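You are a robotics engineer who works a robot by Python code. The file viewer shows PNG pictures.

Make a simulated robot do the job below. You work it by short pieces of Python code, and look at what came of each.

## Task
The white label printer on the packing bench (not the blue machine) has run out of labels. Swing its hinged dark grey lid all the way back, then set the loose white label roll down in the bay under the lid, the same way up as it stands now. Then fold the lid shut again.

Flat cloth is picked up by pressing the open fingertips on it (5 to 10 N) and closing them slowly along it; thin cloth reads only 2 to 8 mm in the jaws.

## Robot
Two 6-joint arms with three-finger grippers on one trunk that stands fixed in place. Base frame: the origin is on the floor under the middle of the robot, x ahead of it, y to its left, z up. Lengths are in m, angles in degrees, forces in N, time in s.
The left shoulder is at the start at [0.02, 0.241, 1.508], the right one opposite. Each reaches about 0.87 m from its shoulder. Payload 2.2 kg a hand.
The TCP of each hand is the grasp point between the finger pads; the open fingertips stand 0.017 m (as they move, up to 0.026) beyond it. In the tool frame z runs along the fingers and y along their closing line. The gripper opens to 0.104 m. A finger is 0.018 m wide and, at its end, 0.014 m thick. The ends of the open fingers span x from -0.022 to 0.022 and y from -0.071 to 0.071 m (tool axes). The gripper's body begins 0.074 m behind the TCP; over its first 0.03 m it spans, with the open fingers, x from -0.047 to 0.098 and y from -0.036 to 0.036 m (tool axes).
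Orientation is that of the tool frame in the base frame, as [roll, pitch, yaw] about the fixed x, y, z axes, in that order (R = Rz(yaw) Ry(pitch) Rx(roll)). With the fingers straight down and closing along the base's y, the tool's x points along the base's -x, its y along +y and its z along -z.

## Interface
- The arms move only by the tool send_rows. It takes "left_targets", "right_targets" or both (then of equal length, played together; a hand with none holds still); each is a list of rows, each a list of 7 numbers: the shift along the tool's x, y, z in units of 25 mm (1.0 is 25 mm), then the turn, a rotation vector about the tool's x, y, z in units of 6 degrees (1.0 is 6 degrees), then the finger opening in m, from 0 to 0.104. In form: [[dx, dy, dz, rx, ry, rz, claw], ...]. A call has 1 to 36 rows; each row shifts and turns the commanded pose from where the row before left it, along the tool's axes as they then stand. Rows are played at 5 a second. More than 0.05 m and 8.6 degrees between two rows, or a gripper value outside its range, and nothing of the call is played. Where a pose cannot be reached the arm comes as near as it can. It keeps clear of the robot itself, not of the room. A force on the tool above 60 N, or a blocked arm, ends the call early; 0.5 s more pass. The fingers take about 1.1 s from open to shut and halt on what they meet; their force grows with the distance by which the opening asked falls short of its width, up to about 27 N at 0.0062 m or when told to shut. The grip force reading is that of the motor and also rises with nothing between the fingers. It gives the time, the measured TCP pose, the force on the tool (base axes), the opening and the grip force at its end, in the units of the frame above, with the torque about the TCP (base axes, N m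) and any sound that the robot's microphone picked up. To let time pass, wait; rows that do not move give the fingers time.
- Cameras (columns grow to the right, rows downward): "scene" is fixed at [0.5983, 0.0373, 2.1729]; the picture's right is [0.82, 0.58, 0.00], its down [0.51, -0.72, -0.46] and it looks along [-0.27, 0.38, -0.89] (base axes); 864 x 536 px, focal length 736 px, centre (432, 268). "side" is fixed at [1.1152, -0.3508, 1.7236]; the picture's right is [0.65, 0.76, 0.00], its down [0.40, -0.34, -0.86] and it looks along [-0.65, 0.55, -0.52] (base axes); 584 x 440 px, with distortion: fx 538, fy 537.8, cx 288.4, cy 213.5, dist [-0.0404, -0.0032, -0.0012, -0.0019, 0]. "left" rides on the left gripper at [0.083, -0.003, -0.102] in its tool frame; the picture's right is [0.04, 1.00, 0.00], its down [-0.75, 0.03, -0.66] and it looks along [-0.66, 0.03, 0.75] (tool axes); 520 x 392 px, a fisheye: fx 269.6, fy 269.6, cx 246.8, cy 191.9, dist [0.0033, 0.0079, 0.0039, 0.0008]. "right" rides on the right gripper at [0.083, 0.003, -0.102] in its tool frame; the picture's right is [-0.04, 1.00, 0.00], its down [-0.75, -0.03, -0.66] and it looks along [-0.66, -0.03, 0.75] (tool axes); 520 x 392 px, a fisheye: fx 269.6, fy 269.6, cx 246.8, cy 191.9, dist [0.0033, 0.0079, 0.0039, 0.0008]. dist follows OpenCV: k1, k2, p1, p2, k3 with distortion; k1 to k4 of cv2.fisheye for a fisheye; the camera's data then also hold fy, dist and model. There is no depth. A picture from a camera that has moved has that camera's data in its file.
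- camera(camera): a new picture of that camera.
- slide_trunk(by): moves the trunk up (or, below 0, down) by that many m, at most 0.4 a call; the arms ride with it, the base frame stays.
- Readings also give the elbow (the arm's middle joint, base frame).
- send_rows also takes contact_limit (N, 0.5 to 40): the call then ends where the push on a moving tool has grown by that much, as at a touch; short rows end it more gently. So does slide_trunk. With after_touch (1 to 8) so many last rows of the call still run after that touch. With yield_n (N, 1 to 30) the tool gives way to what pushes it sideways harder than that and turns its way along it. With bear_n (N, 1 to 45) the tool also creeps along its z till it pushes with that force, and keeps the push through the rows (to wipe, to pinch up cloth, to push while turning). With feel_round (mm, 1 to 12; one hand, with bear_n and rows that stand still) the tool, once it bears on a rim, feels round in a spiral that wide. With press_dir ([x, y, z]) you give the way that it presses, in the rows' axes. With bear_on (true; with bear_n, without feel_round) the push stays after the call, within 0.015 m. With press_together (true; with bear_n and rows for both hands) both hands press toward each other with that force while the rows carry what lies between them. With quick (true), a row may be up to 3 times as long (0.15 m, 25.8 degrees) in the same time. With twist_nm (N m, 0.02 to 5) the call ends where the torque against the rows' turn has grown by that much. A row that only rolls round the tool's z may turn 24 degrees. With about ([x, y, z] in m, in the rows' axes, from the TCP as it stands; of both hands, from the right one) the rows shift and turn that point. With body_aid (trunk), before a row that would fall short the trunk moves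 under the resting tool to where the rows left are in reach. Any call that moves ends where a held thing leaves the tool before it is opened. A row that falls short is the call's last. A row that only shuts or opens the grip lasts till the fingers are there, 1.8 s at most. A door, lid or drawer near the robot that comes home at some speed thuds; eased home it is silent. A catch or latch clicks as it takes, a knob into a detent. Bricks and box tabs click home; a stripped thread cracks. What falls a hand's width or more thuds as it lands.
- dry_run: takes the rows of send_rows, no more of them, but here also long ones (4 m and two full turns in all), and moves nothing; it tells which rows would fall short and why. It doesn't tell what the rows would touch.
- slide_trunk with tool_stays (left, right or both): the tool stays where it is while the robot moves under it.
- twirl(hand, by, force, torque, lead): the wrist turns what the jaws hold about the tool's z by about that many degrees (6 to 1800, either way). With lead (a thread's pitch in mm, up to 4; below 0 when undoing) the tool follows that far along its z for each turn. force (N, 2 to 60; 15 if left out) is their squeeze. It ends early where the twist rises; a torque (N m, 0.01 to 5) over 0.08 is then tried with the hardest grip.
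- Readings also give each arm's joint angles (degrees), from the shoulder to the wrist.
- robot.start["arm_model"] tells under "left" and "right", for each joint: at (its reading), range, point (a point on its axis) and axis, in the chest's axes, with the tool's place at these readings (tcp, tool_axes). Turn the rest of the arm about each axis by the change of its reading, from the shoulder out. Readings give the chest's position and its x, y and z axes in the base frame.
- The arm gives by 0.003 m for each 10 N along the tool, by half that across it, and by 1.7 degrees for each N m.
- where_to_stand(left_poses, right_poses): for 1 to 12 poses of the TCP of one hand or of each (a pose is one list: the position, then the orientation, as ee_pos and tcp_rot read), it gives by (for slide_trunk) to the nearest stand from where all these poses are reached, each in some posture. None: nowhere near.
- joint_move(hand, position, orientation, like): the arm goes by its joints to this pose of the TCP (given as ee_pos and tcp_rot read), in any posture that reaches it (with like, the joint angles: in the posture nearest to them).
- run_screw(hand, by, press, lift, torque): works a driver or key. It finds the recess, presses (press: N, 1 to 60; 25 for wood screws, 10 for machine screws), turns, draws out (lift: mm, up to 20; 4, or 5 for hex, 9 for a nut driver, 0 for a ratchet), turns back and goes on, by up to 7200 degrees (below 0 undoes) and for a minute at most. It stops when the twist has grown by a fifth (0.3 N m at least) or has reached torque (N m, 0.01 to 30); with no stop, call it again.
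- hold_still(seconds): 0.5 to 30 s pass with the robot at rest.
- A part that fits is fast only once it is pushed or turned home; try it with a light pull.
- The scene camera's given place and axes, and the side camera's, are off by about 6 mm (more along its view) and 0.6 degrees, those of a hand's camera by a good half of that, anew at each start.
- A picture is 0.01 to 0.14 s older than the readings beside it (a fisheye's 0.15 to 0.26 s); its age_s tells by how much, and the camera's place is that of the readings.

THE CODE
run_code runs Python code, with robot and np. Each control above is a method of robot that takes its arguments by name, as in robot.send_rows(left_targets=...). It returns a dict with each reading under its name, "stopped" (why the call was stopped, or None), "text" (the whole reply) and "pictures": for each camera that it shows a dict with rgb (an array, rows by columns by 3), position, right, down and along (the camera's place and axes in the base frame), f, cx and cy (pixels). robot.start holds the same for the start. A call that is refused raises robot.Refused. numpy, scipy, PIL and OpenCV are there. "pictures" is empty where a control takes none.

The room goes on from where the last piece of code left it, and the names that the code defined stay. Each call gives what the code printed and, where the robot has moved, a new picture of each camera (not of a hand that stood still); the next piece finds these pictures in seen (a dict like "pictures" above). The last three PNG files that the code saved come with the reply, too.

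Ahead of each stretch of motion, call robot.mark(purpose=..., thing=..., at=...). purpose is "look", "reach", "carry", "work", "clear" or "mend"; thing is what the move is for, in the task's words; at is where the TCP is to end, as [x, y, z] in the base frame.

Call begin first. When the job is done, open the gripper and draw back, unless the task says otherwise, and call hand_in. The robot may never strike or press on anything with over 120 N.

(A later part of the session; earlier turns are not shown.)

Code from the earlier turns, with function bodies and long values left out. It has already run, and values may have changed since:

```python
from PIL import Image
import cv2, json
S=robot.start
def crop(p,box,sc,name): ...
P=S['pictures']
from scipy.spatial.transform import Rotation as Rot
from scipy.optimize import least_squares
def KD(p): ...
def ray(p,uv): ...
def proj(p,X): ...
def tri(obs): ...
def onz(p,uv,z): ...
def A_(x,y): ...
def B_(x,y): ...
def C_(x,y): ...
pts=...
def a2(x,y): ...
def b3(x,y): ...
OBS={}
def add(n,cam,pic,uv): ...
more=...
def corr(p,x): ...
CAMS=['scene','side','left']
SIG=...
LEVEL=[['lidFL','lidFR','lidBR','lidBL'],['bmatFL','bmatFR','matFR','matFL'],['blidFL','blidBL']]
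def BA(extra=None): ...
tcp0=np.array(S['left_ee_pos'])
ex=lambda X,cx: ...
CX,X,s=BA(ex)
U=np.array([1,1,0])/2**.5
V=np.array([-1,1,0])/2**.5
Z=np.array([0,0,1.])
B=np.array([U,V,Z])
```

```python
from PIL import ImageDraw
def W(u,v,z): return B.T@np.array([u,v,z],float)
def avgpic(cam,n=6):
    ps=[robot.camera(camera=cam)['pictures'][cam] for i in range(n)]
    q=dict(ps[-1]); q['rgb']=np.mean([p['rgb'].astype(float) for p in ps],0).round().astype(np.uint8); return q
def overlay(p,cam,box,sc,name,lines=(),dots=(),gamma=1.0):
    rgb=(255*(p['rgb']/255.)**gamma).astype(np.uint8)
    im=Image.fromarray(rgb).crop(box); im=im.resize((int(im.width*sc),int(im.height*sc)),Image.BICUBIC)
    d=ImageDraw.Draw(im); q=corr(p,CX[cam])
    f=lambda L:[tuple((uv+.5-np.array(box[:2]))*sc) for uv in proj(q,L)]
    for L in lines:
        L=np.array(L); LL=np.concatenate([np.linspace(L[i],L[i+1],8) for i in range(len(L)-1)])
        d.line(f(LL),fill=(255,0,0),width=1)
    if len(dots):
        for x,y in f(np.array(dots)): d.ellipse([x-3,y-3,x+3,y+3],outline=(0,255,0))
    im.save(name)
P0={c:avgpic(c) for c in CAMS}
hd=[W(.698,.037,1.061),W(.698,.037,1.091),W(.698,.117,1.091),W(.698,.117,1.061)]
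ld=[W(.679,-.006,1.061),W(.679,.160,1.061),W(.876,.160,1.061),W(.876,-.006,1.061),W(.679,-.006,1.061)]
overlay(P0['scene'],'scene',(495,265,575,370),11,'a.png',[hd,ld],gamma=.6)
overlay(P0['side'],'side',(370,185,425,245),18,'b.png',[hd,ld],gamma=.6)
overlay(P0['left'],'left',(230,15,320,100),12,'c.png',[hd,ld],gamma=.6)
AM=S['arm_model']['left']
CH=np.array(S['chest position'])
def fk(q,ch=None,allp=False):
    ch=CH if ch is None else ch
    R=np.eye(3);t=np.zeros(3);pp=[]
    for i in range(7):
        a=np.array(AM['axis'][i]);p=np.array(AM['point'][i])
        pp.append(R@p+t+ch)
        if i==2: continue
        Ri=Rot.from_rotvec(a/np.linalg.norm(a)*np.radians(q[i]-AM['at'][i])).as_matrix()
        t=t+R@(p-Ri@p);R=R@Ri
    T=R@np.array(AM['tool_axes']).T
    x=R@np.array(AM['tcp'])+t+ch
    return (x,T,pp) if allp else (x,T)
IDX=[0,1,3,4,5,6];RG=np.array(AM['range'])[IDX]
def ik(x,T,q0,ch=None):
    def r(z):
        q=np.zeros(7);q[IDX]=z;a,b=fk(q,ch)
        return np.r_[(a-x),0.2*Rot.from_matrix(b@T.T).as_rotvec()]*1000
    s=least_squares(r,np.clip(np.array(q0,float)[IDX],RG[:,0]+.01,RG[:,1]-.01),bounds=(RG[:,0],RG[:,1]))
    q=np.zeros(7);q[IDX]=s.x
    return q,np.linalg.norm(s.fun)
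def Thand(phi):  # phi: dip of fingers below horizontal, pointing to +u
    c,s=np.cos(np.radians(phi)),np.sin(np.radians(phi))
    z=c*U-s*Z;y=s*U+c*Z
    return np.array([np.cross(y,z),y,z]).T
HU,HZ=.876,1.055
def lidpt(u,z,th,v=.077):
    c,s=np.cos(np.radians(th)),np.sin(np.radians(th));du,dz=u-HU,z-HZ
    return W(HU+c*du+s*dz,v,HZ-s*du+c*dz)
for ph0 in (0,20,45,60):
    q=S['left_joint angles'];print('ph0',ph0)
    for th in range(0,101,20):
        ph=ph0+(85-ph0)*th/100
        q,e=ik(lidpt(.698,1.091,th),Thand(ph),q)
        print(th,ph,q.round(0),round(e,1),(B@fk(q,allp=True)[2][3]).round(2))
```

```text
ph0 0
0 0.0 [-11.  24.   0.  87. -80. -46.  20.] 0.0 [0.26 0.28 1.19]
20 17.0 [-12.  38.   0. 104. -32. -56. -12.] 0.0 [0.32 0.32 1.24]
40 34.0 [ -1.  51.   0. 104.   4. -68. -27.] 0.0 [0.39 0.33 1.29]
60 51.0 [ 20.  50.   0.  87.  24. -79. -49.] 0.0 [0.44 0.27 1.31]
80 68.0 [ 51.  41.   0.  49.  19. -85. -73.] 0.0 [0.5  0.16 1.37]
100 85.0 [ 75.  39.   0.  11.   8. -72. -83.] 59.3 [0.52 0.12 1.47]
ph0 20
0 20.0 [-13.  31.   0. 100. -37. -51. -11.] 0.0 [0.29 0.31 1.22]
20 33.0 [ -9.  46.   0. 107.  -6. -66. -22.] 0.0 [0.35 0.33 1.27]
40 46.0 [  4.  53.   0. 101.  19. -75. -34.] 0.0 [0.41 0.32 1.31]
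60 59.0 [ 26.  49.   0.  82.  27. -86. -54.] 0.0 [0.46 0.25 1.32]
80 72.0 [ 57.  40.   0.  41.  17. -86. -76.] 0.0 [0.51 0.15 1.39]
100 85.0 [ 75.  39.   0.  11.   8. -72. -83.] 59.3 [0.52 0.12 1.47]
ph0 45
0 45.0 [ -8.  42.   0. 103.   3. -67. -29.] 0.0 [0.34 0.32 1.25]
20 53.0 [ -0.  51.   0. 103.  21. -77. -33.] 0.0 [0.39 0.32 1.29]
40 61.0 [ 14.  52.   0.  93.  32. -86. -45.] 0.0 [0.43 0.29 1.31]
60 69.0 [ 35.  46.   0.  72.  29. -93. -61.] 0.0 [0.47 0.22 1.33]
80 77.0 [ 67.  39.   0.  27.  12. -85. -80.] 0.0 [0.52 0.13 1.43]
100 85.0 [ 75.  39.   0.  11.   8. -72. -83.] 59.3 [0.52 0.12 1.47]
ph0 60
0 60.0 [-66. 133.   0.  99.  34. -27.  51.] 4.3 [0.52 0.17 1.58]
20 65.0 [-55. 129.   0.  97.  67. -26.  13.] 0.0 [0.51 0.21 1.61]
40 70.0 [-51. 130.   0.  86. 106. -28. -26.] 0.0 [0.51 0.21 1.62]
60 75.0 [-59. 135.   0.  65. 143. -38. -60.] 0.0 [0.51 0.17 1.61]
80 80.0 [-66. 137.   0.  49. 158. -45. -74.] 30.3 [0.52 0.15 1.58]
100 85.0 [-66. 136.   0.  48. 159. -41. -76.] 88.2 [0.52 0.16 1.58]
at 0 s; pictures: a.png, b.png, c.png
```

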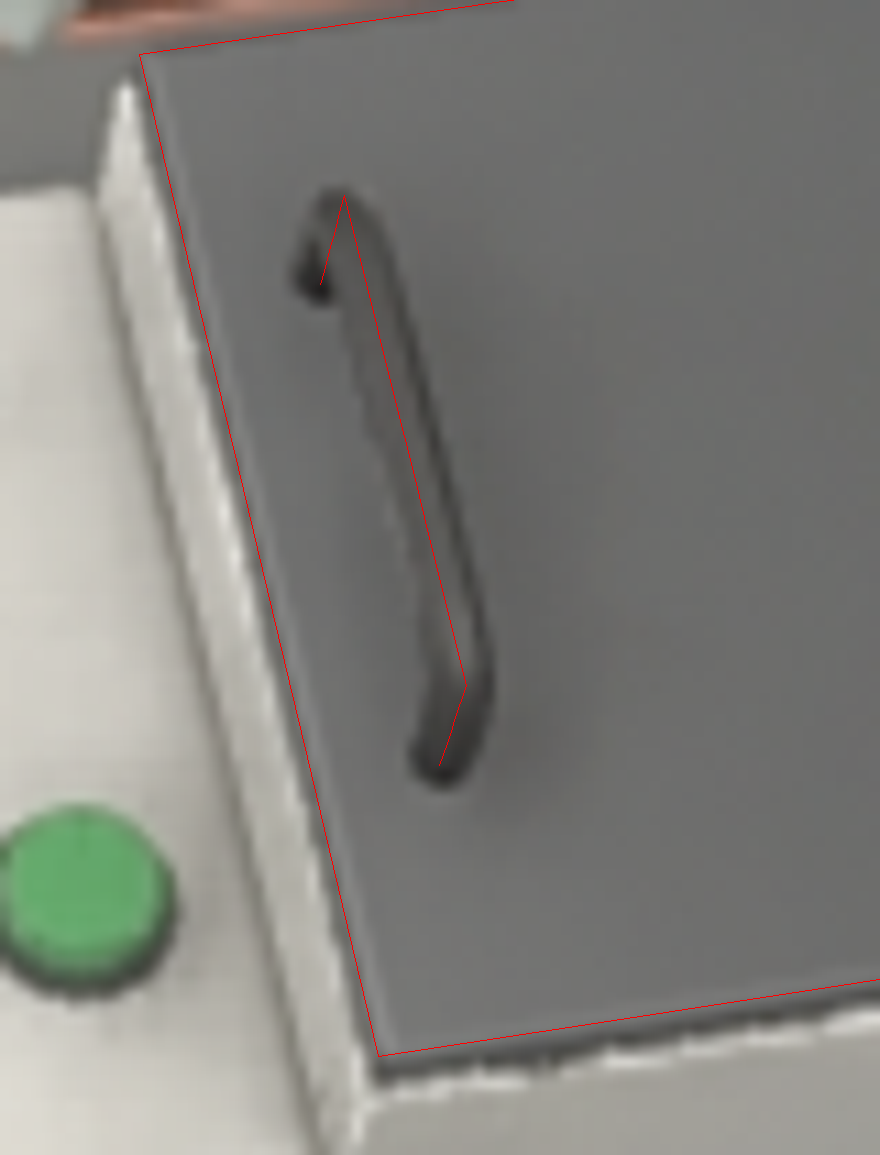

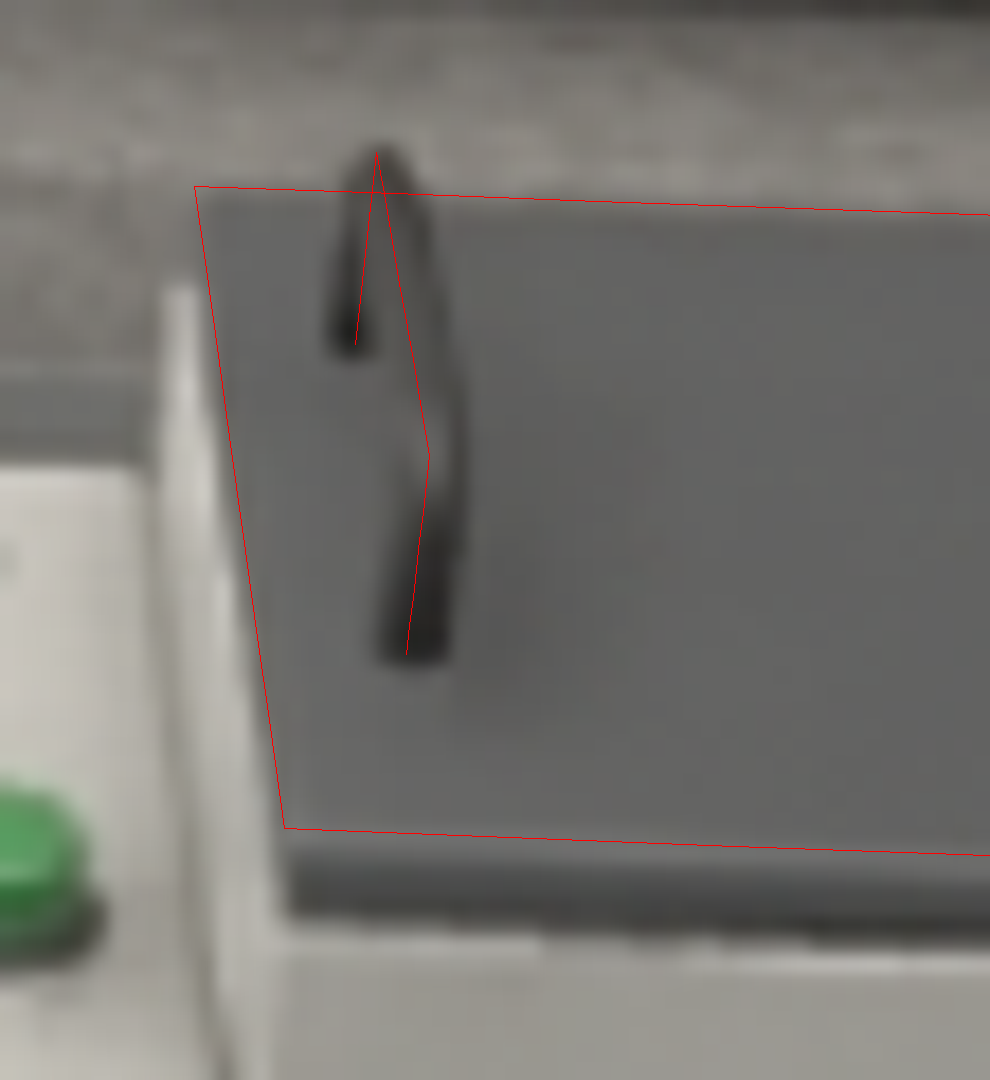

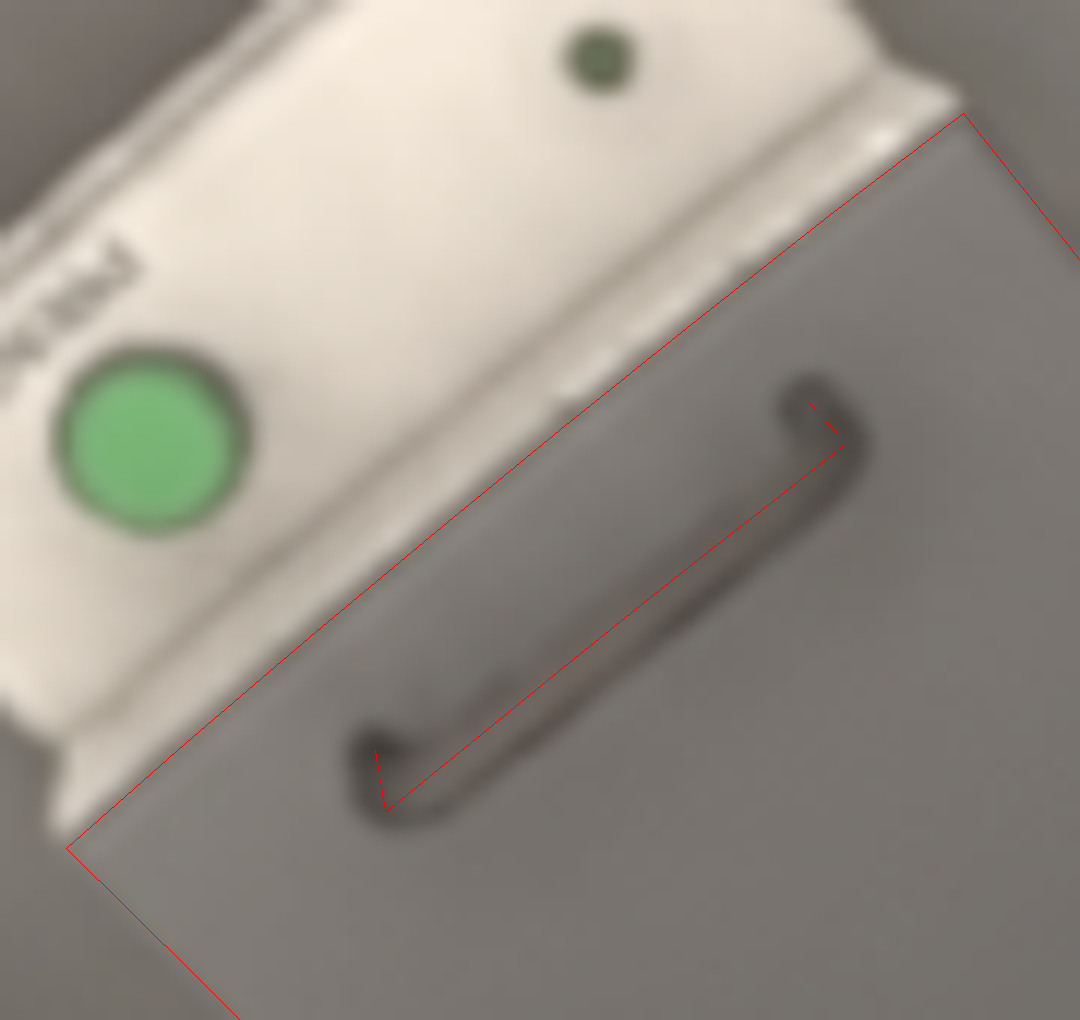

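```python
def pose(r):
    return np.array(r['left_ee_pos']),Rot.from_euler('xyz',r['left_tcp_rot'],degrees=True).as_matrix()
def rectify(p,cam,O,ex,ey,rx,ry,res,name,grid=0.01,gamma=.7,polys=()):
    xs=np.arange(rx[0],rx[1],res);ys=np.arange(ry[1],ry[0],-res)
    G=O+xs[None,:,None]*ex+ys[:,None,None]*ey
    uv=proj(corr(p,CX[cam]),G.reshape(-1,3)).reshape(len(ys),len(xs),2).astype(np.float32)
    im=cv2.remap((255*(p['rgb']/255.)**gamma).astype(np.uint8),uv[...,0],uv[...,1],cv2.INTER_CUBIC)
    im=Image.fromarray(im);d=ImageDraw.Draw(im,'RGBA')
    for g in np.arange(np.ceil(rx[0]/grid)*grid,rx[1],grid):
        x=(g-rx[0])/res;d.line([x,0,x,im.height],fill=(255,255,0,70));d.text((x+2,2),'%d'%round(g*1000),fill=(255,255,0))
    for g in np.arange(np.ceil(ry[0]/grid)*grid,ry[1],grid):
        y=(ry[1]-g)/res;d.line([0,y,im.width,y],fill=(255,255,0,70));d.text((2,y+1),'%d'%round(g*1000),fill=(255,255,0))
    for L in polys: d.line([((a-rx[0])/res,(ry[1]-b)/res) for a,b in L],fill=(255,0,0,255))
    im.save(name)
x0,T0=pose(S)
sv=CX['left'].copy();CX['left']=np.zeros(6)
rectify(P0['left'],'left',x0+T0[:,0]*.009,T0[:,1],T0[:,2],(-.1,0),(-.09,.04),.000125,'a.png')
rectify(P0['left'],'left',x0+T0[:,0]*.022,T0[:,1],T0[:,2],(0,.1),(-.09,.04),.000125,'b.png')
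CX['left']=sv
crop(P0['side'],(0,290,150,440),8,'c.png')
```

```text
at 0 s; pictures: a.png, b.png, c.png
```

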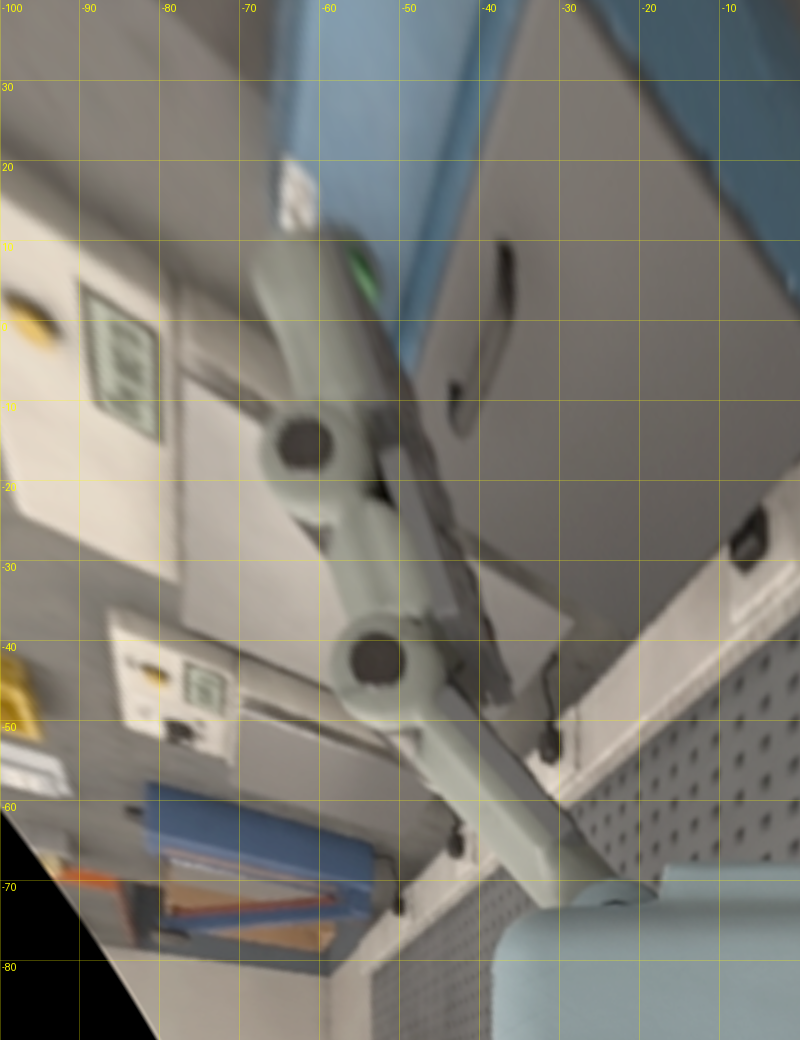

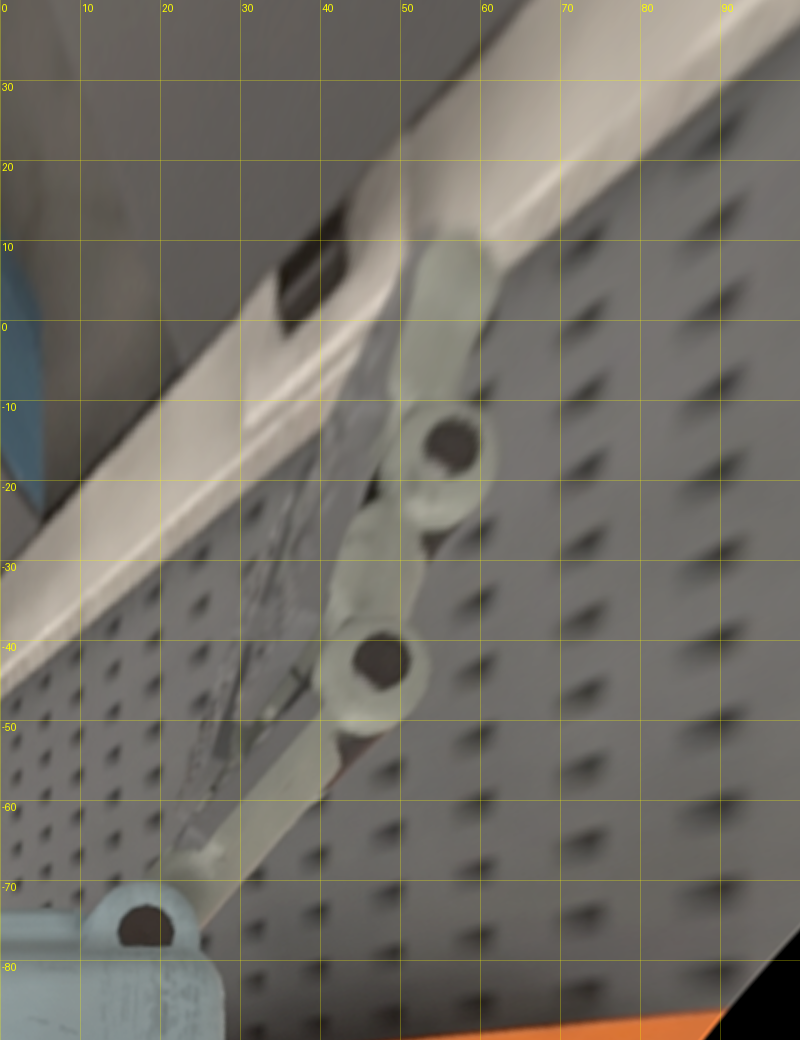

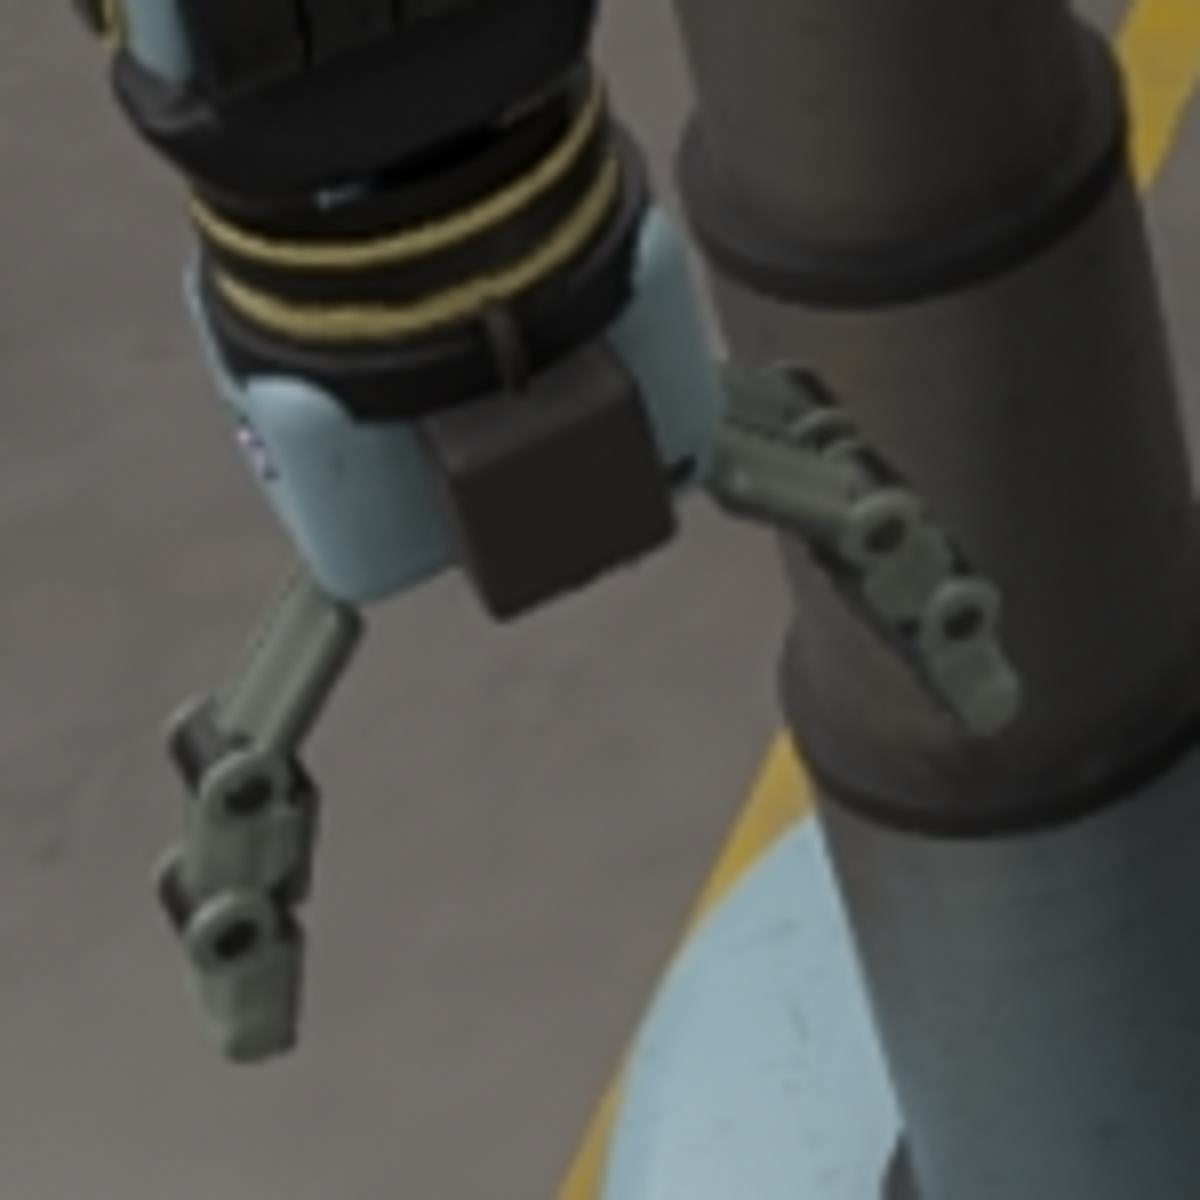

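```python
q0=np.array(S['left_joint angles'])
pre=W(.590,.077,1.135);Tp=Thand(37)
q1,e=ik(pre,Tp,[-8,42,0,103,3,-67,-29]);print(q1,e)
for s_ in np.linspace(0,1,11):
    x,T,pp=fk(q0+(q1-q0)*s_,allp=True)
    print(round(s_,1),(B@x).round(3),'wrist',(B@pp[5]).round(3),'elbow',(B@pp[3]).round(3),'z',(B@T[:,2]).round(2))
q=q1
for th in range(0,116,15):
    ph=37+13*th/105
    T=Thand(ph);q,e=ik(lidpt(.685,1.05,th)-T[:,2]*.02,T,q)
    print(th,round(ph),q.round(0),round(e,1),(B@fk(q,allp=True)[2][5]).round(3))
def Tdown(yaw): # tool y along U turned by yaw about Z
    return Rot.from_euler('z',yaw,degrees=True).as_matrix()@Thand(90)
for yaw in (0,45,90,-45):
    for p in (W(.398,.0926,.935),W(.398,.0926,1.13),W(.77,.077,1.13),W(.77,.077,1.0)):
        q,e=ik(p,Tdown(yaw),q1);print(yaw,B@p,q.round(0),round(e,1))
```

```text
[-23.355   39.2483   0.     127.1464 -13.6308 -76.4735 -19.1155] 1.9164506569874385e-12
0.0 [0.643 0.052 1.413] wrist [0.643 0.053 1.625] elbow [0.431 0.271 1.718] z [ 0. -0. -1.]
0.1 [0.652 0.089 1.359] wrist [0.646 0.076 1.57 ] elbow [0.447 0.302 1.675] z [ 0.03  0.06 -1.  ]
0.2 [0.657 0.116 1.306] wrist [0.64  0.094 1.516] elbow [0.457 0.329 1.627] z [ 0.08  0.11 -0.99]
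0.3 [0.657 0.133 1.257] wrist [0.627 0.106 1.465] elbow [0.459 0.352 1.576] z [ 0.14  0.13 -0.98]
0.4 [0.654 0.139 1.212] wrist [0.607 0.113 1.417] elbow [0.453 0.371 1.524] z [ 0.22  0.12 -0.97]
0.5 [0.648 0.137 1.175] wrist [0.581 0.116 1.375] elbow [0.44  0.384 1.472] z [ 0.31  0.1  -0.94]
0.6 [0.639 0.127 1.146] wrist [0.552 0.114 1.339] elbow [0.42  0.391 1.42 ] z [ 0.41  0.06 -0.91]
0.7 [0.629 0.113 1.127] wrist [0.52  0.108 1.309] elbow [0.393 0.393 1.371] z [ 0.51  0.02 -0.86]
0.8 [0.617 0.098 1.119] wrist [0.487 0.099 1.287] elbow [0.361 0.389 1.326] z [ 0.61 -0.01 -0.79]
0.9 [0.604 0.085 1.122] wrist [0.453 0.089 1.272] elbow [0.324 0.379 1.286] z [ 0.71 -0.02 -0.7 ]
1.0 [0.59  0.077 1.135] wrist [0.421 0.077 1.263] elbow [0.283 0.364 1.251] z [ 0.8 -0.  -0.6]
0 37 [-14.  34.   0. 104. -14. -60. -23.] 0.0 [0.5   0.077 1.19 ]
15 39 [-13.  42.   0. 111.  -5. -68. -23.] 0.0 [0.509 0.077 1.245]
30 41 [-10.  51.   0. 113.   5. -73. -22.] 0.0 [0.532 0.077 1.298]
45 43 [ -4.  57.   0. 111.  15. -76. -25.] 0.0 [0.566 0.077 1.344]
60 44 [  5.  57.   0. 105.  21. -77. -32.] 0.0 [0.61  0.077 1.38 ]
75 46 [ 16.  54.   0.  94.  23. -79. -44.] 0.0 [0.661 0.077 1.406]
90 48 [ 28.  49.   0.  80.  21. -77. -55.] 0.0 [0.716 0.077 1.419]
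105 50 [ 41.  44.   0.  61.  17. -72. -66.] 0.0 [0.771 0.077 1.419]
0 [0.398  0.0926 0.935 ] [-27.  25.   0. 111.  22. -83. -36.] 0.0
0 [0.398  0.0926 1.13  ] [-30.  68.   0. 141.  53. -86.   1.] 0.0
0 [0.77  0.077 1.13 ] [ 37.  41.   0.  55.  32. -99. -67.] 0.0
0 [0.77  0.077 1.   ] [ 46.  33.   0.  20.  23. -73. -78.] 0.0
45 [0.398  0.0926 0.935 ] [-27.  25.   0. 111.  22. -83.   9.] 0.0
45 [0.398  0.0926 1.13  ] [-30.  68.   0. 141.  53. -86.  46.] 0.0
45 [0.77  0.077 1.13 ] [ 37.  41.   0.  55.  32. -99. -22.] 0.0
45 [0.77  0.077 1.   ] [ 46.  33.   0.  20.  23. -73. -33.] 0.0
90 [0.398  0.0926 0.935 ] [-27.  24.   0. 111.  22. -83.  54.] 0.0
90 [0.398  0.0926 1.13  ] [-30.  68.   0. 141.  53. -86.  91.] 0.0
90 [0.77  0.077 1.13 ] [ 37.  41.   0.  55.  32. -99.  23.] 0.0
90 [0.77  0.077 1.   ] [ 46.  33.   0.  20.  23. -73.  12.] 0.0
-45 [0.398  0.0926 0.935 ] [-27.  25.   0. 111.  22. -83. -81.] 0.0
-45 [0.398  0.0926 1.13  ] [-30.  68.   0. 141.  53. -86. -44.] 0.0
-45 [0.77  0.077 1.13 ] [  37.   41.    0.   55.   32.  -99. -112.] 0.0
-45 [0.77  0.077 1.   ] [  46.   33.    0.   20.   23.  -73. -123.] 0.0
at 0 s; pictures: none, as the robot has not moved
```

```python
def show(r):
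    x,T=pose(r)
    print('stop',r['stopped'],'t',r['t'],'uvz',B@x,'dip',round(np.degrees(np.arctan2(-T[2,2],T[:,2]@U)),1),'F',(B@np.array(r['left_force'])).round(2),'open',r['left_opening'],'grip',r['left_finger_force'],'q',r['left_joint angles'])
CMD={}
def mkrows(ps,start=None):
    x,T=start or (CMD['x'],CMD['T']);rows=[]
    for x2,T2,w in ps:
        rows.append([*(T.T@(x2-x)/.025),*(np.degrees(Rot.from_matrix(T.T@T2).as_rotvec())/6),float(w)])
        x,T=x2,T2
    return [[float(a) for a in r] for r in rows]
def play(ps,**kw):
    global last
    last=r=robot.send_rows(left_targets=mkrows(ps),**kw)
    if r['stopped']: CMD['x'],CMD['T']=pose(r)
    else: CMD['x'],CMD['T']=ps[-1][0],ps[-1][1]
    CMD['w']=ps[-1][2]
    show(r);return r
def seg(x2,T2,w2,n,a=None,ease=True):
    x,T,w=a or (CMD['x'],CMD['T'],CMD['w']);rv=Rot.from_matrix(T.T@T2).as_rotvec();o=[]
    for i in range(1,n+1):
        s=i/n
        if ease: s=s*s*(3-2*s)
        o.append((x+(x2-x)*s,T@Rot.from_rotvec(rv*s).as_matrix(),w+(w2-w)*s))
    return o
robot.mark(purpose='reach',thing='handle of the white label printer\'s lid',at=W(.667,.077,1.062).tolist())
r=robot.joint_move(hand='left',position=pre.tolist(),orientation=Rot.from_matrix(Tp).as_euler('xyz',degrees=True).tolist(),like=q1.tolist())
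show(r)
CMD['x'],CMD['T']=pose(r);CMD['w']=.104
if not r['stopped']:
    ps=seg(W(.632,.077,1.092),Thand(37),.038,7)
    ps=[(a,b,max(.038,.104-.0132*(i+1))) for i,(a,b,c) in enumerate(ps)]
    r=play(ps);print(r['text'])
```

```text
stop None t 3.5 uvz [0.5901 0.077  1.1344] dip 37.0 F [ 0.57  0.99 -0.8 ] open 0.104 grip 0.0 q [-23.3, 38.8, 0.0, 127.1, -13.9, -76.4, -19.6]
stop None t 5.4 uvz [0.6323 0.0765 1.0905] dip 37.2 F [-0.21  1.2  -0.1 ] open 0.0379 grip 0.1 q [-18.4, 35.9, 0.0, 114.6, -14.2, -67.1, -21.4]
t: 5.4
left_ee_pos: [0.393, 0.5012, 1.0905]
left_tcp_rot: [127.2, 0.0, 134.8]
left_force: [-1.0, 0.7, -0.1]
left_ft_torque: [-0.01, -0.01, 0.0]
left_opening: 0.0379
left_finger_force: 0.1
left_joint angles: [-18.4, 35.9, 0.0, 114.6, -14.2, -67.1, -21.4]
left_elbow: [-0.0418, 0.4429, 1.2328]
right_ee_pos: [0.5148, -0.2413, 1.1169]
right_tcp_rot: [180.0, -0.1, -180.0]
right_force: [0.7, 0.4, -0.7]
right_ft_torque: [0.01, -0.01, 0.02]
right_opening: 0.1039
right_finger_force: 0.0
right_joint angles: [29.4, 0.0, 0.0, 85.6, 0.0, -114.9, 0.0]
right_elbow: [0.2135, -0.2403, 1.2261]
left joints allow a turn about the tool's z of: [150.0, -190.0]
trunk travel left (down, up): [-0.7, 0.042]
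chest position: [0.0007, -0.0006, 1.5071]
chest axes: [[1.0, 0.0, -0.0008], [0.0, 1.0, -0.0001], [0.0008, 0.0001, 1.0]]
at 5 s; pictures: scene, left, side
```

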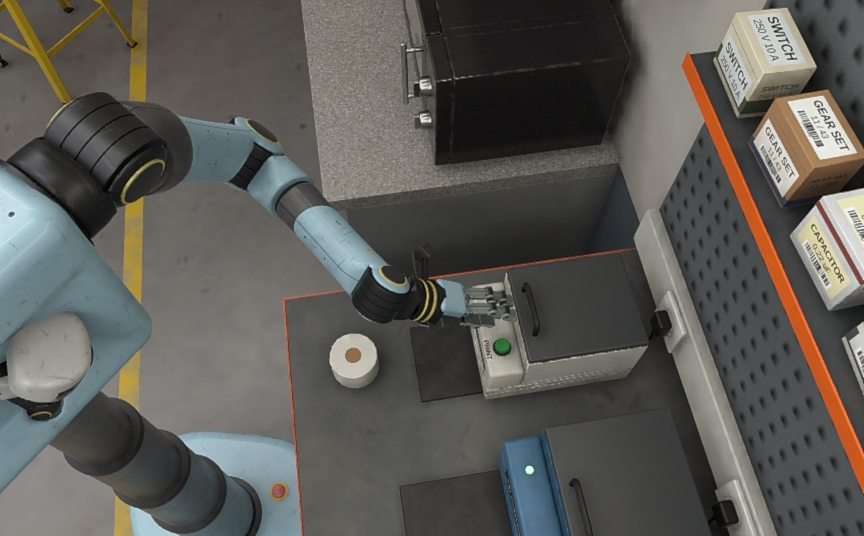

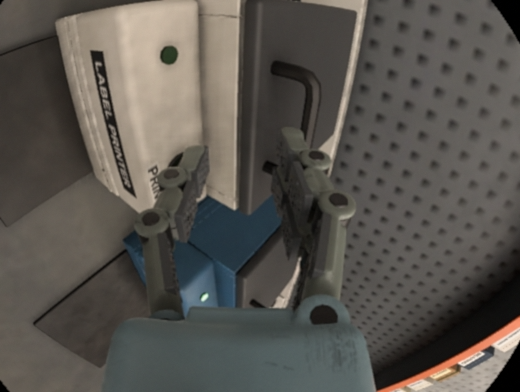

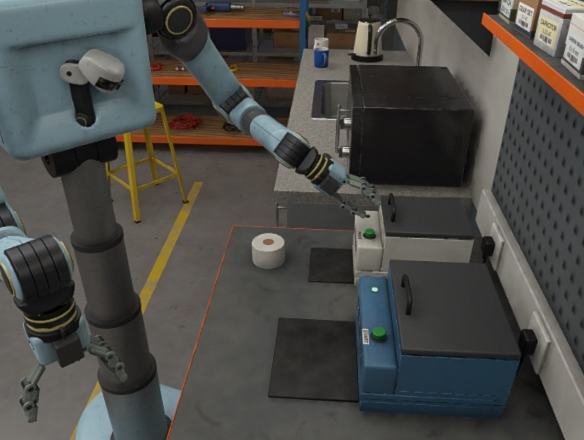

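```python
P1={c:avgpic(c) for c in CAMS}
r1=robot.camera(camera='left');print(r1.keys(), r1['text'])
crop(P1['left'],(110,0,370,240),5,'a.png')
crop(P1['scene'],(440,260,560,370),10,'b.png')
crop(P1['side'],(320,160,420,250),12,'c.png')
print(P1['left']['position'],seen['left']['position'])
```

```text
dict_keys(['stopped', 'text', 'taken', 'pictures']) taken
[0.2766 0.5006 1.1495] [0.2766 0.5006 1.1495]
at 5 s; pictures: a.png, b.png, c.png
```

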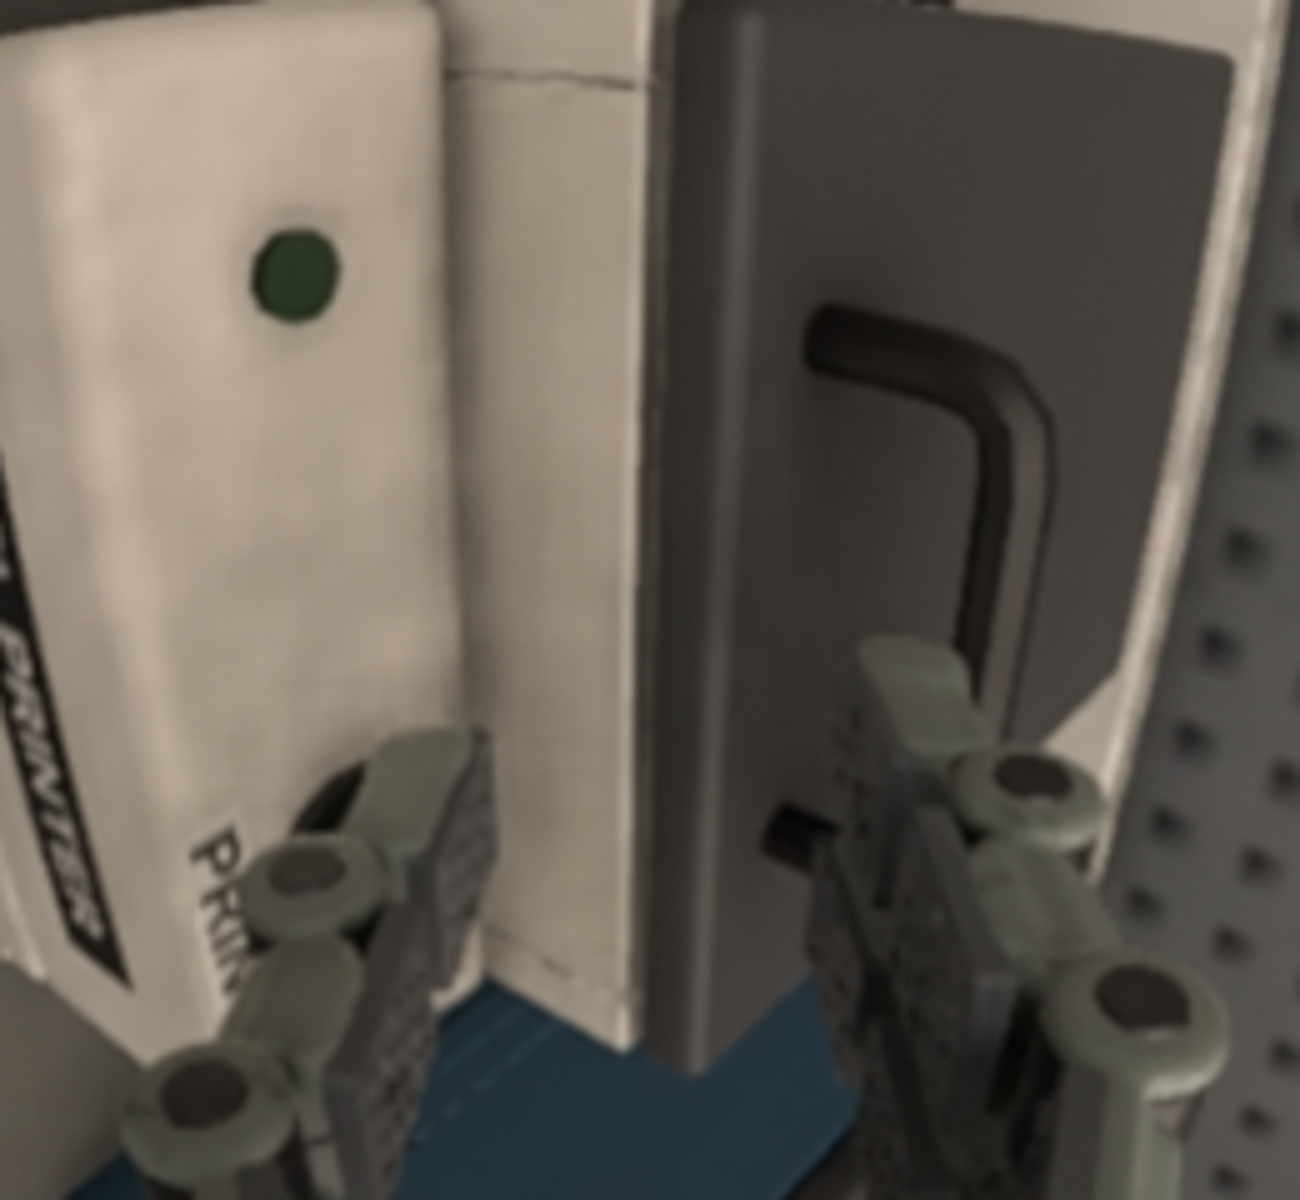

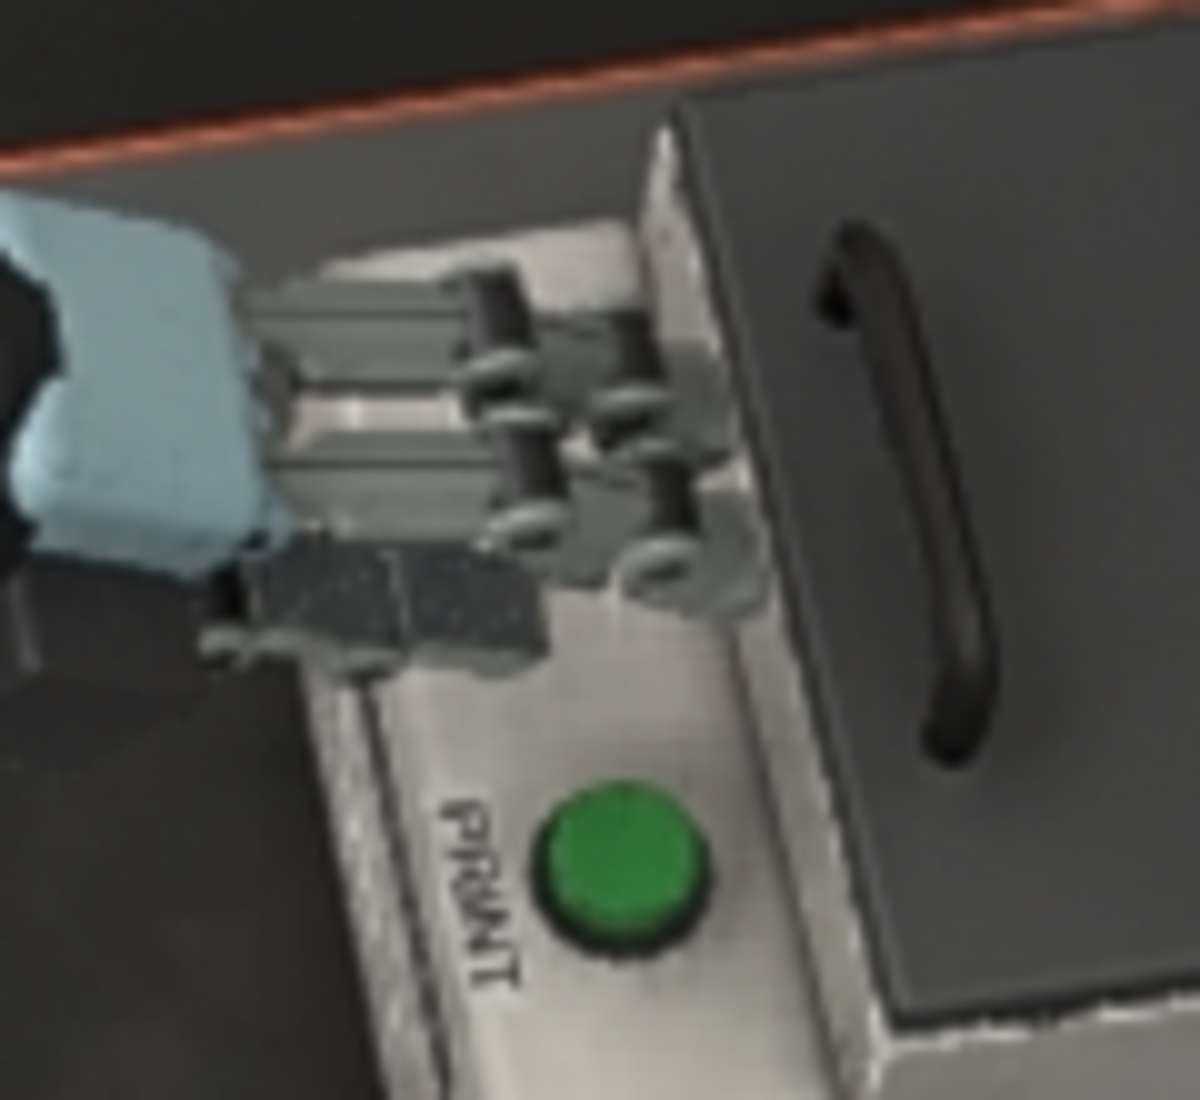

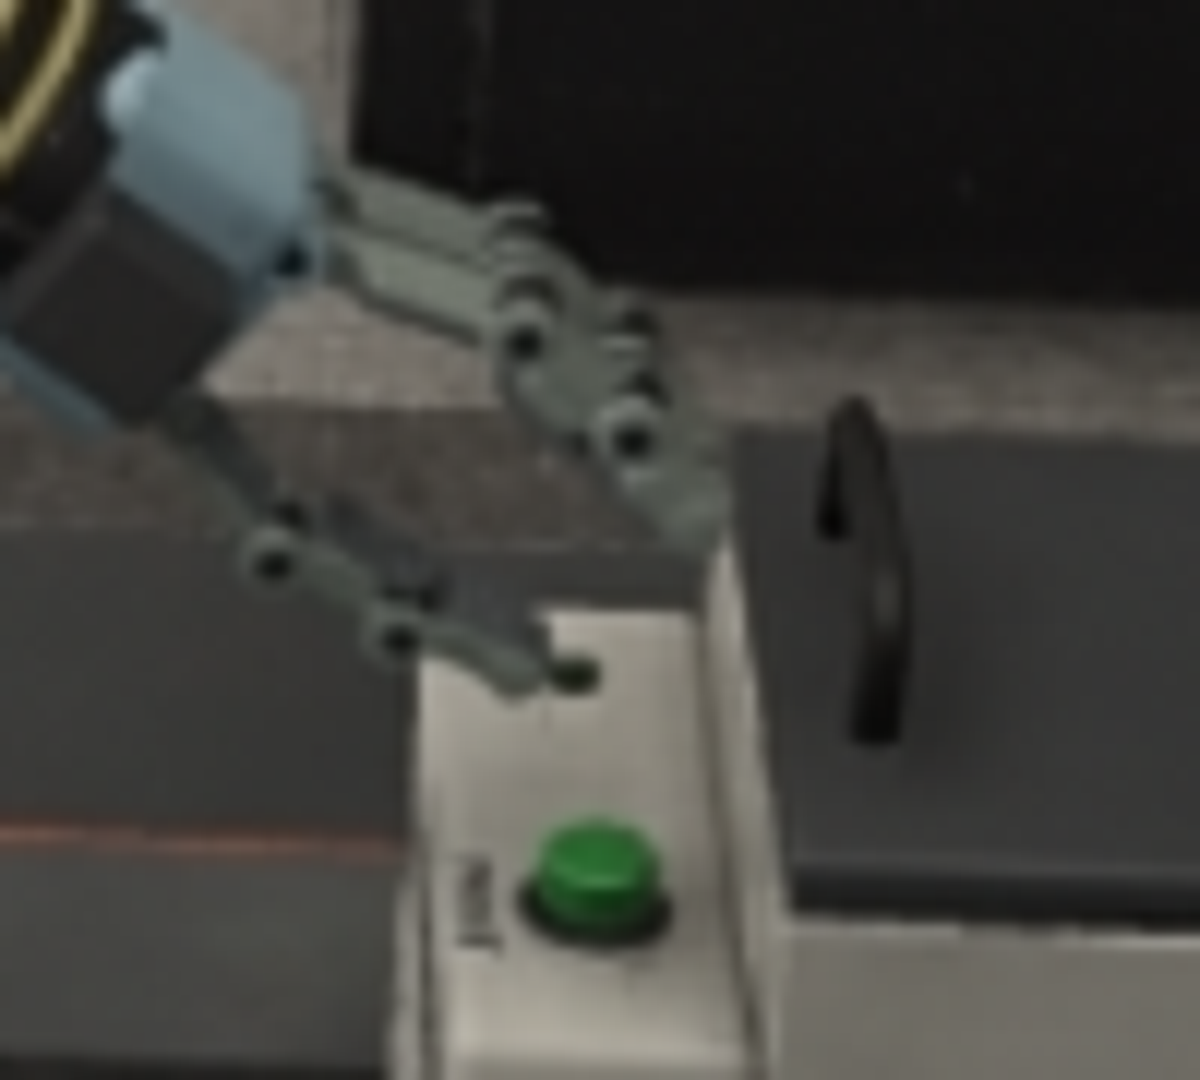

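```python
L1=lambda x,y:(110+x/5-.5,y/5-.5)
S1=lambda x,y:(440+x/10-.5,260+y/10-.5)
D1=lambda x,y:(320+x/12-.5,160+y/12-.5)
add('led','left',P1['left'],L1(298,275));add('hfootL','left',P1['left'],L1(826,339));add('hfootR','left',P1['left'],L1(786,829))
add('lidFR','left',P1['left'],L1(696,1076));add('lidBL','left',P1['left'],L1(1234,58))
x1,T1=pose(last)
KO=[('left',P1['left'],L1(307,869),1,'t',0,1),('left',P1['left'],L1(204,1093),1,'t',1,1),('left',P1['left'],L1(1031,775),1,'p',0,1),('left',P1['left'],L1(1141,995),1,'p',1,1),
('side',P1['side'],D1(400,636),1,'t',0,-1),('side',P1['side'],D1(273,563),1,'t',1,-1),('side',P1['side'],D1(633,440),1,'p',0,-1),('side',P1['side'],D1(525,341),1,'p',1,-1),('side',P1['side'],D1(289,261),1,'p',2,-1),
('scene',P1['scene'],S1(662,572),1,'p',0,-1),('scene',P1['scene'],S1(528,533),1,'p',1,-1),
('left',P['left'],b3(330,561),0,'t',3,1),('left',P['left'],b3(318,702),0,'t',4,1),('left',P['left'],b3(1140,519),0,'p',3,1),('left',P['left'],b3(1156,654),0,'p',4,1),('left',P['left'],b3(971,948),0,'p',2,1)]
PO=[(x0,T0),(x1,T1)]
def BA2():
    names=[n for n in OBS if len(OBS[n])>1]
    X0=np.array([X[n] if n in X else tri([(corr(p,CX[c]),uv) for c,p,uv in OBS[n]])[0] for n in names])
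    k0=np.array([.010,.023,.035,-.005,.036,-.03,.06,-.012,.05,-.04,.02,-.075]);k0=np.r_[k0[:6],k0[10:],k0[6:10]]
    def res(z,v=False):
        cx={c:z[6*i:6*i+6] for i,c in enumerate(CAMS)};k=z[18:30]; XX=dict(zip(names,z[30:].reshape(-1,3)))
        r=[cx[c]/SIG[c] for c in CAMS];cache={}
        def cp(c,p):
            if id(p) not in cache: cache[id(p)]=corr(p,cx[c])
            return cache[id(p)]
        for n in names:
            for c,p,uv in OBS[n]: r.append((proj(cp(c,p),XX[n])[0]-uv)/(1.2 if p is P1['left'] else .6))
        for c,p,uv,ip,f,j,sx in KO:
            t=np.array([sx*(k[0] if f=='t' else k[1]+(.002 if j==2 else 0)),k[2+2*j]*(-1 if f=='t' else 1),k[3+2*j]])
            e=proj(cp(c,p),PO[ip][0]+PO[ip][1]@t)[0]-np.array(uv);r.append(e/(.6 if j!=2 else 2))
            if v: print(c,f,j,e.round(1))
        r.append([(k[1]-k[0]-.013)/.0007,(k[0]-.010)/.001])
        for L in LEVEL:
            zz=np.array([XX[n][2] for n in L]); r.append((zz-zz.mean())/0.0007)
        return np.concatenate(r)
    s=least_squares(res,np.r_[np.concatenate([CX[c] for c in CAMS]),k0,X0.ravel()],loss='soft_l1',f_scale=2,x_scale=0.01,max_nfev=25)
    z=s.x;res(z,True)
    return {c:z[6*i:6*i+6] for i,c in enumerate(CAMS)},z[18:30],dict(zip(names,z[30:].reshape(-1,3))),s
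CX,KK,X,s=BA2()
print(s.cost,{c:(v[:3],np.degrees(v[3:])) for c,v in CX.items()},KK)
for n,x in X.items(): print(n,B@x,[np.round(proj(corr(p,CX[c]),x)[0]-uv,1) for c,p,uv in OBS[n]])
rectify(P1['left'],'left',x1+T1[:,0]*.009,T1[:,1],T1[:,2],(-.06,0.01),(-.06,.04),.0001,'a.png')
rectify(P1['left'],'left',x1+T1[:,0]*.022,T1[:,1],T1[:,2],(-.01,.06),(-.06,.04),.0001,'b.png')
rectify(P1['left'],'left',W(.698,0,0),-V,Z,(-.17,0.01),(1.0,1.11),.00015,'c.png')
```

```text
left t 0 [0.2 0.1]
left t 1 [-0.1 -0.1]
left p 0 [ 0.1 -0.2]
left p 1 [-0.   0.1]
side t 0 [-0.1 -0.1]
side t 1 [ 0.1 -0.2]
side p 0 [-0.1 -0.2]
side p 1 [-0.2  0. ]
side p 2 [0.2 0.3]
scene p 0 [-0.  -0.2]
scene p 1 [0.3 0.4]
left t 3 [0.2 0.1]
left t 4 [-0.1 -0.4]
left p 3 [ 0.2 -0.1]
left p 4 [-0.1  0.4]
left p 2 [0. 0.]
26.20247178546107 {'scene': (array([ 0.0047, -0.0033,  0.0095]), array([ 0.4081, -0.0042, -0.4768])), 'side': (array([-0.0004,  0.0006,  0.0007]), array([0.1852, 0.1847, 0.2536])), 'left': (array([ 0.0034, -0.0013, -0.0072]), array([-0.1868, -0.2089,  0.1496]))} [ 0.0096  0.0229  0.0338 -0.005   0.0364 -0.0348  0.0219 -0.0798  0.0634
 -0.0144  0.054  -0.0431]
led [0.6486 0.1307 1.0217] [array([0. , 0.3]), array([ 0. , -0.3]), array([-0.1,  0. ]), array([-0.1, -0.4])]
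btn [0.6482 0.0422 1.0318] [array([ 0.2, -0.2]), array([-0.1,  0.1]), array([-0.1, -0. ])]
lidFL [0.6803 0.1622 1.0625] [array([ 0.2, -0.2]), array([-0.1, -0.2]), array([-0.3, -0. ])]
lidFR [ 0.6799 -0.0029  1.0627] [array([0.3, 0. ]), array([-0.1, -0.3]), array([0. , 0.1]), array([-1.,  0.])]
lidBR [ 0.8757 -0.0035  1.0627] [array([ 0.1, -0.1]), array([-0.2,  0.3])]
lidBL [0.8775 0.163  1.0626] [array([-0.4,  0. ]), array([0.5, 0.3]), array([ 0.9, -0.1])]
hfootL [0.698  0.1197 1.0656] [array([0.2, 0.3]), array([-0.1, -0.1]), array([-0.3, -0.2]), array([ 0.4, -0.6])]
hfootR [0.699  0.0399 1.0653] [array([ 0.1, -0. ]), array([-0.2,  0.1]), array([0., 0.]), array([ 0.1, -0. ])]
bled [ 0.6482 -0.1626  1.0223] [array([-0.1,  0.2]), array([-0.1, -0.2]), array([0.3, 0.1])]
blidFL [ 0.6815 -0.113   1.0613] [array([-0.5, -0.6]), array([0.7, 0.2]), array([-0.6,  0.5])]
blidBL [ 0.8754 -0.113   1.0617] [array([-0.6, -0.2]), array([0.1, 0.8]), array([0.3, 0.6])]
bmatFL [ 0.4477 -0.1303  0.9024] [array([-0.1,  0.3]), array([0.6, 0.2]), array([ 0. , -0.7])]
bmatFR [ 0.4471 -0.3488  0.9021] [array([-0.3, -0.3]), array([0.2, 0.5])]
matFR [0.5073 0.0089 0.9022] [array([0. , 0.5]), array([ 0.3, -0.3]), array([ 0.1, -0.4])]
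matFL [0.5076 0.1519 0.9022] [array([-0.3,  0.1]), array([ 0.5, -0.1])]
bench [0.2792 0.2519 0.8981] [array([-0.2,  0. ]), array([ 0.3, -0. ])]
roll [0.3995 0.0956 0.9542] [array([ 0.1, -0. ]), array([-0.1,  0. ])]
ductTF [0.9584 0.2495 1.0445] [array([-0.2,  0.3]), array([-0.,  0.]), array([0.4, 0.2])]
ductBF [0.9553 0.2468 0.9514] [array([-0.1, -0.1]), array([ 0.2, -0. ]), array([-0.2, -0. ])]
shelfT [0.8681 0.1992 1.5019] [array([-0.1,  0. ]), array([ 0.2, -0. ])]
shelfB [0.8694 0.2    1.4787] [array([-0.1,  0. ]), array([ 0.2, -0.1])]
counter [0.3769 0.4518 0.9087] [array([ 0.3, -0.1]), array([-0.6,  0. ])]
ovenBL [0.6127 0.4985 0.9229] [array([ 0.3, -0.1]), array([-0.4,  0. ])]
pegB [0.9809 0.2487 1.044 ] [array([ 0.4, -0.9]), array([-0.5,  0.3]), array([-0.9,  0.1])]
baseFR [ 0.6199 -0.0037  0.9042] [array([-0.2,  0. ]), array([ 0.3, -0. ])]
thumb [0.5959 0.0042 1.397 ] [array([ 0.3, -0.1]), array([-0.5,  0.1])]
logo [0.6189 0.028  1.5166] [array([ 0.2, -0. ]), array([-0.3,  0. ])]
at 5 s; pictures: a.png, b.png, c.png
```

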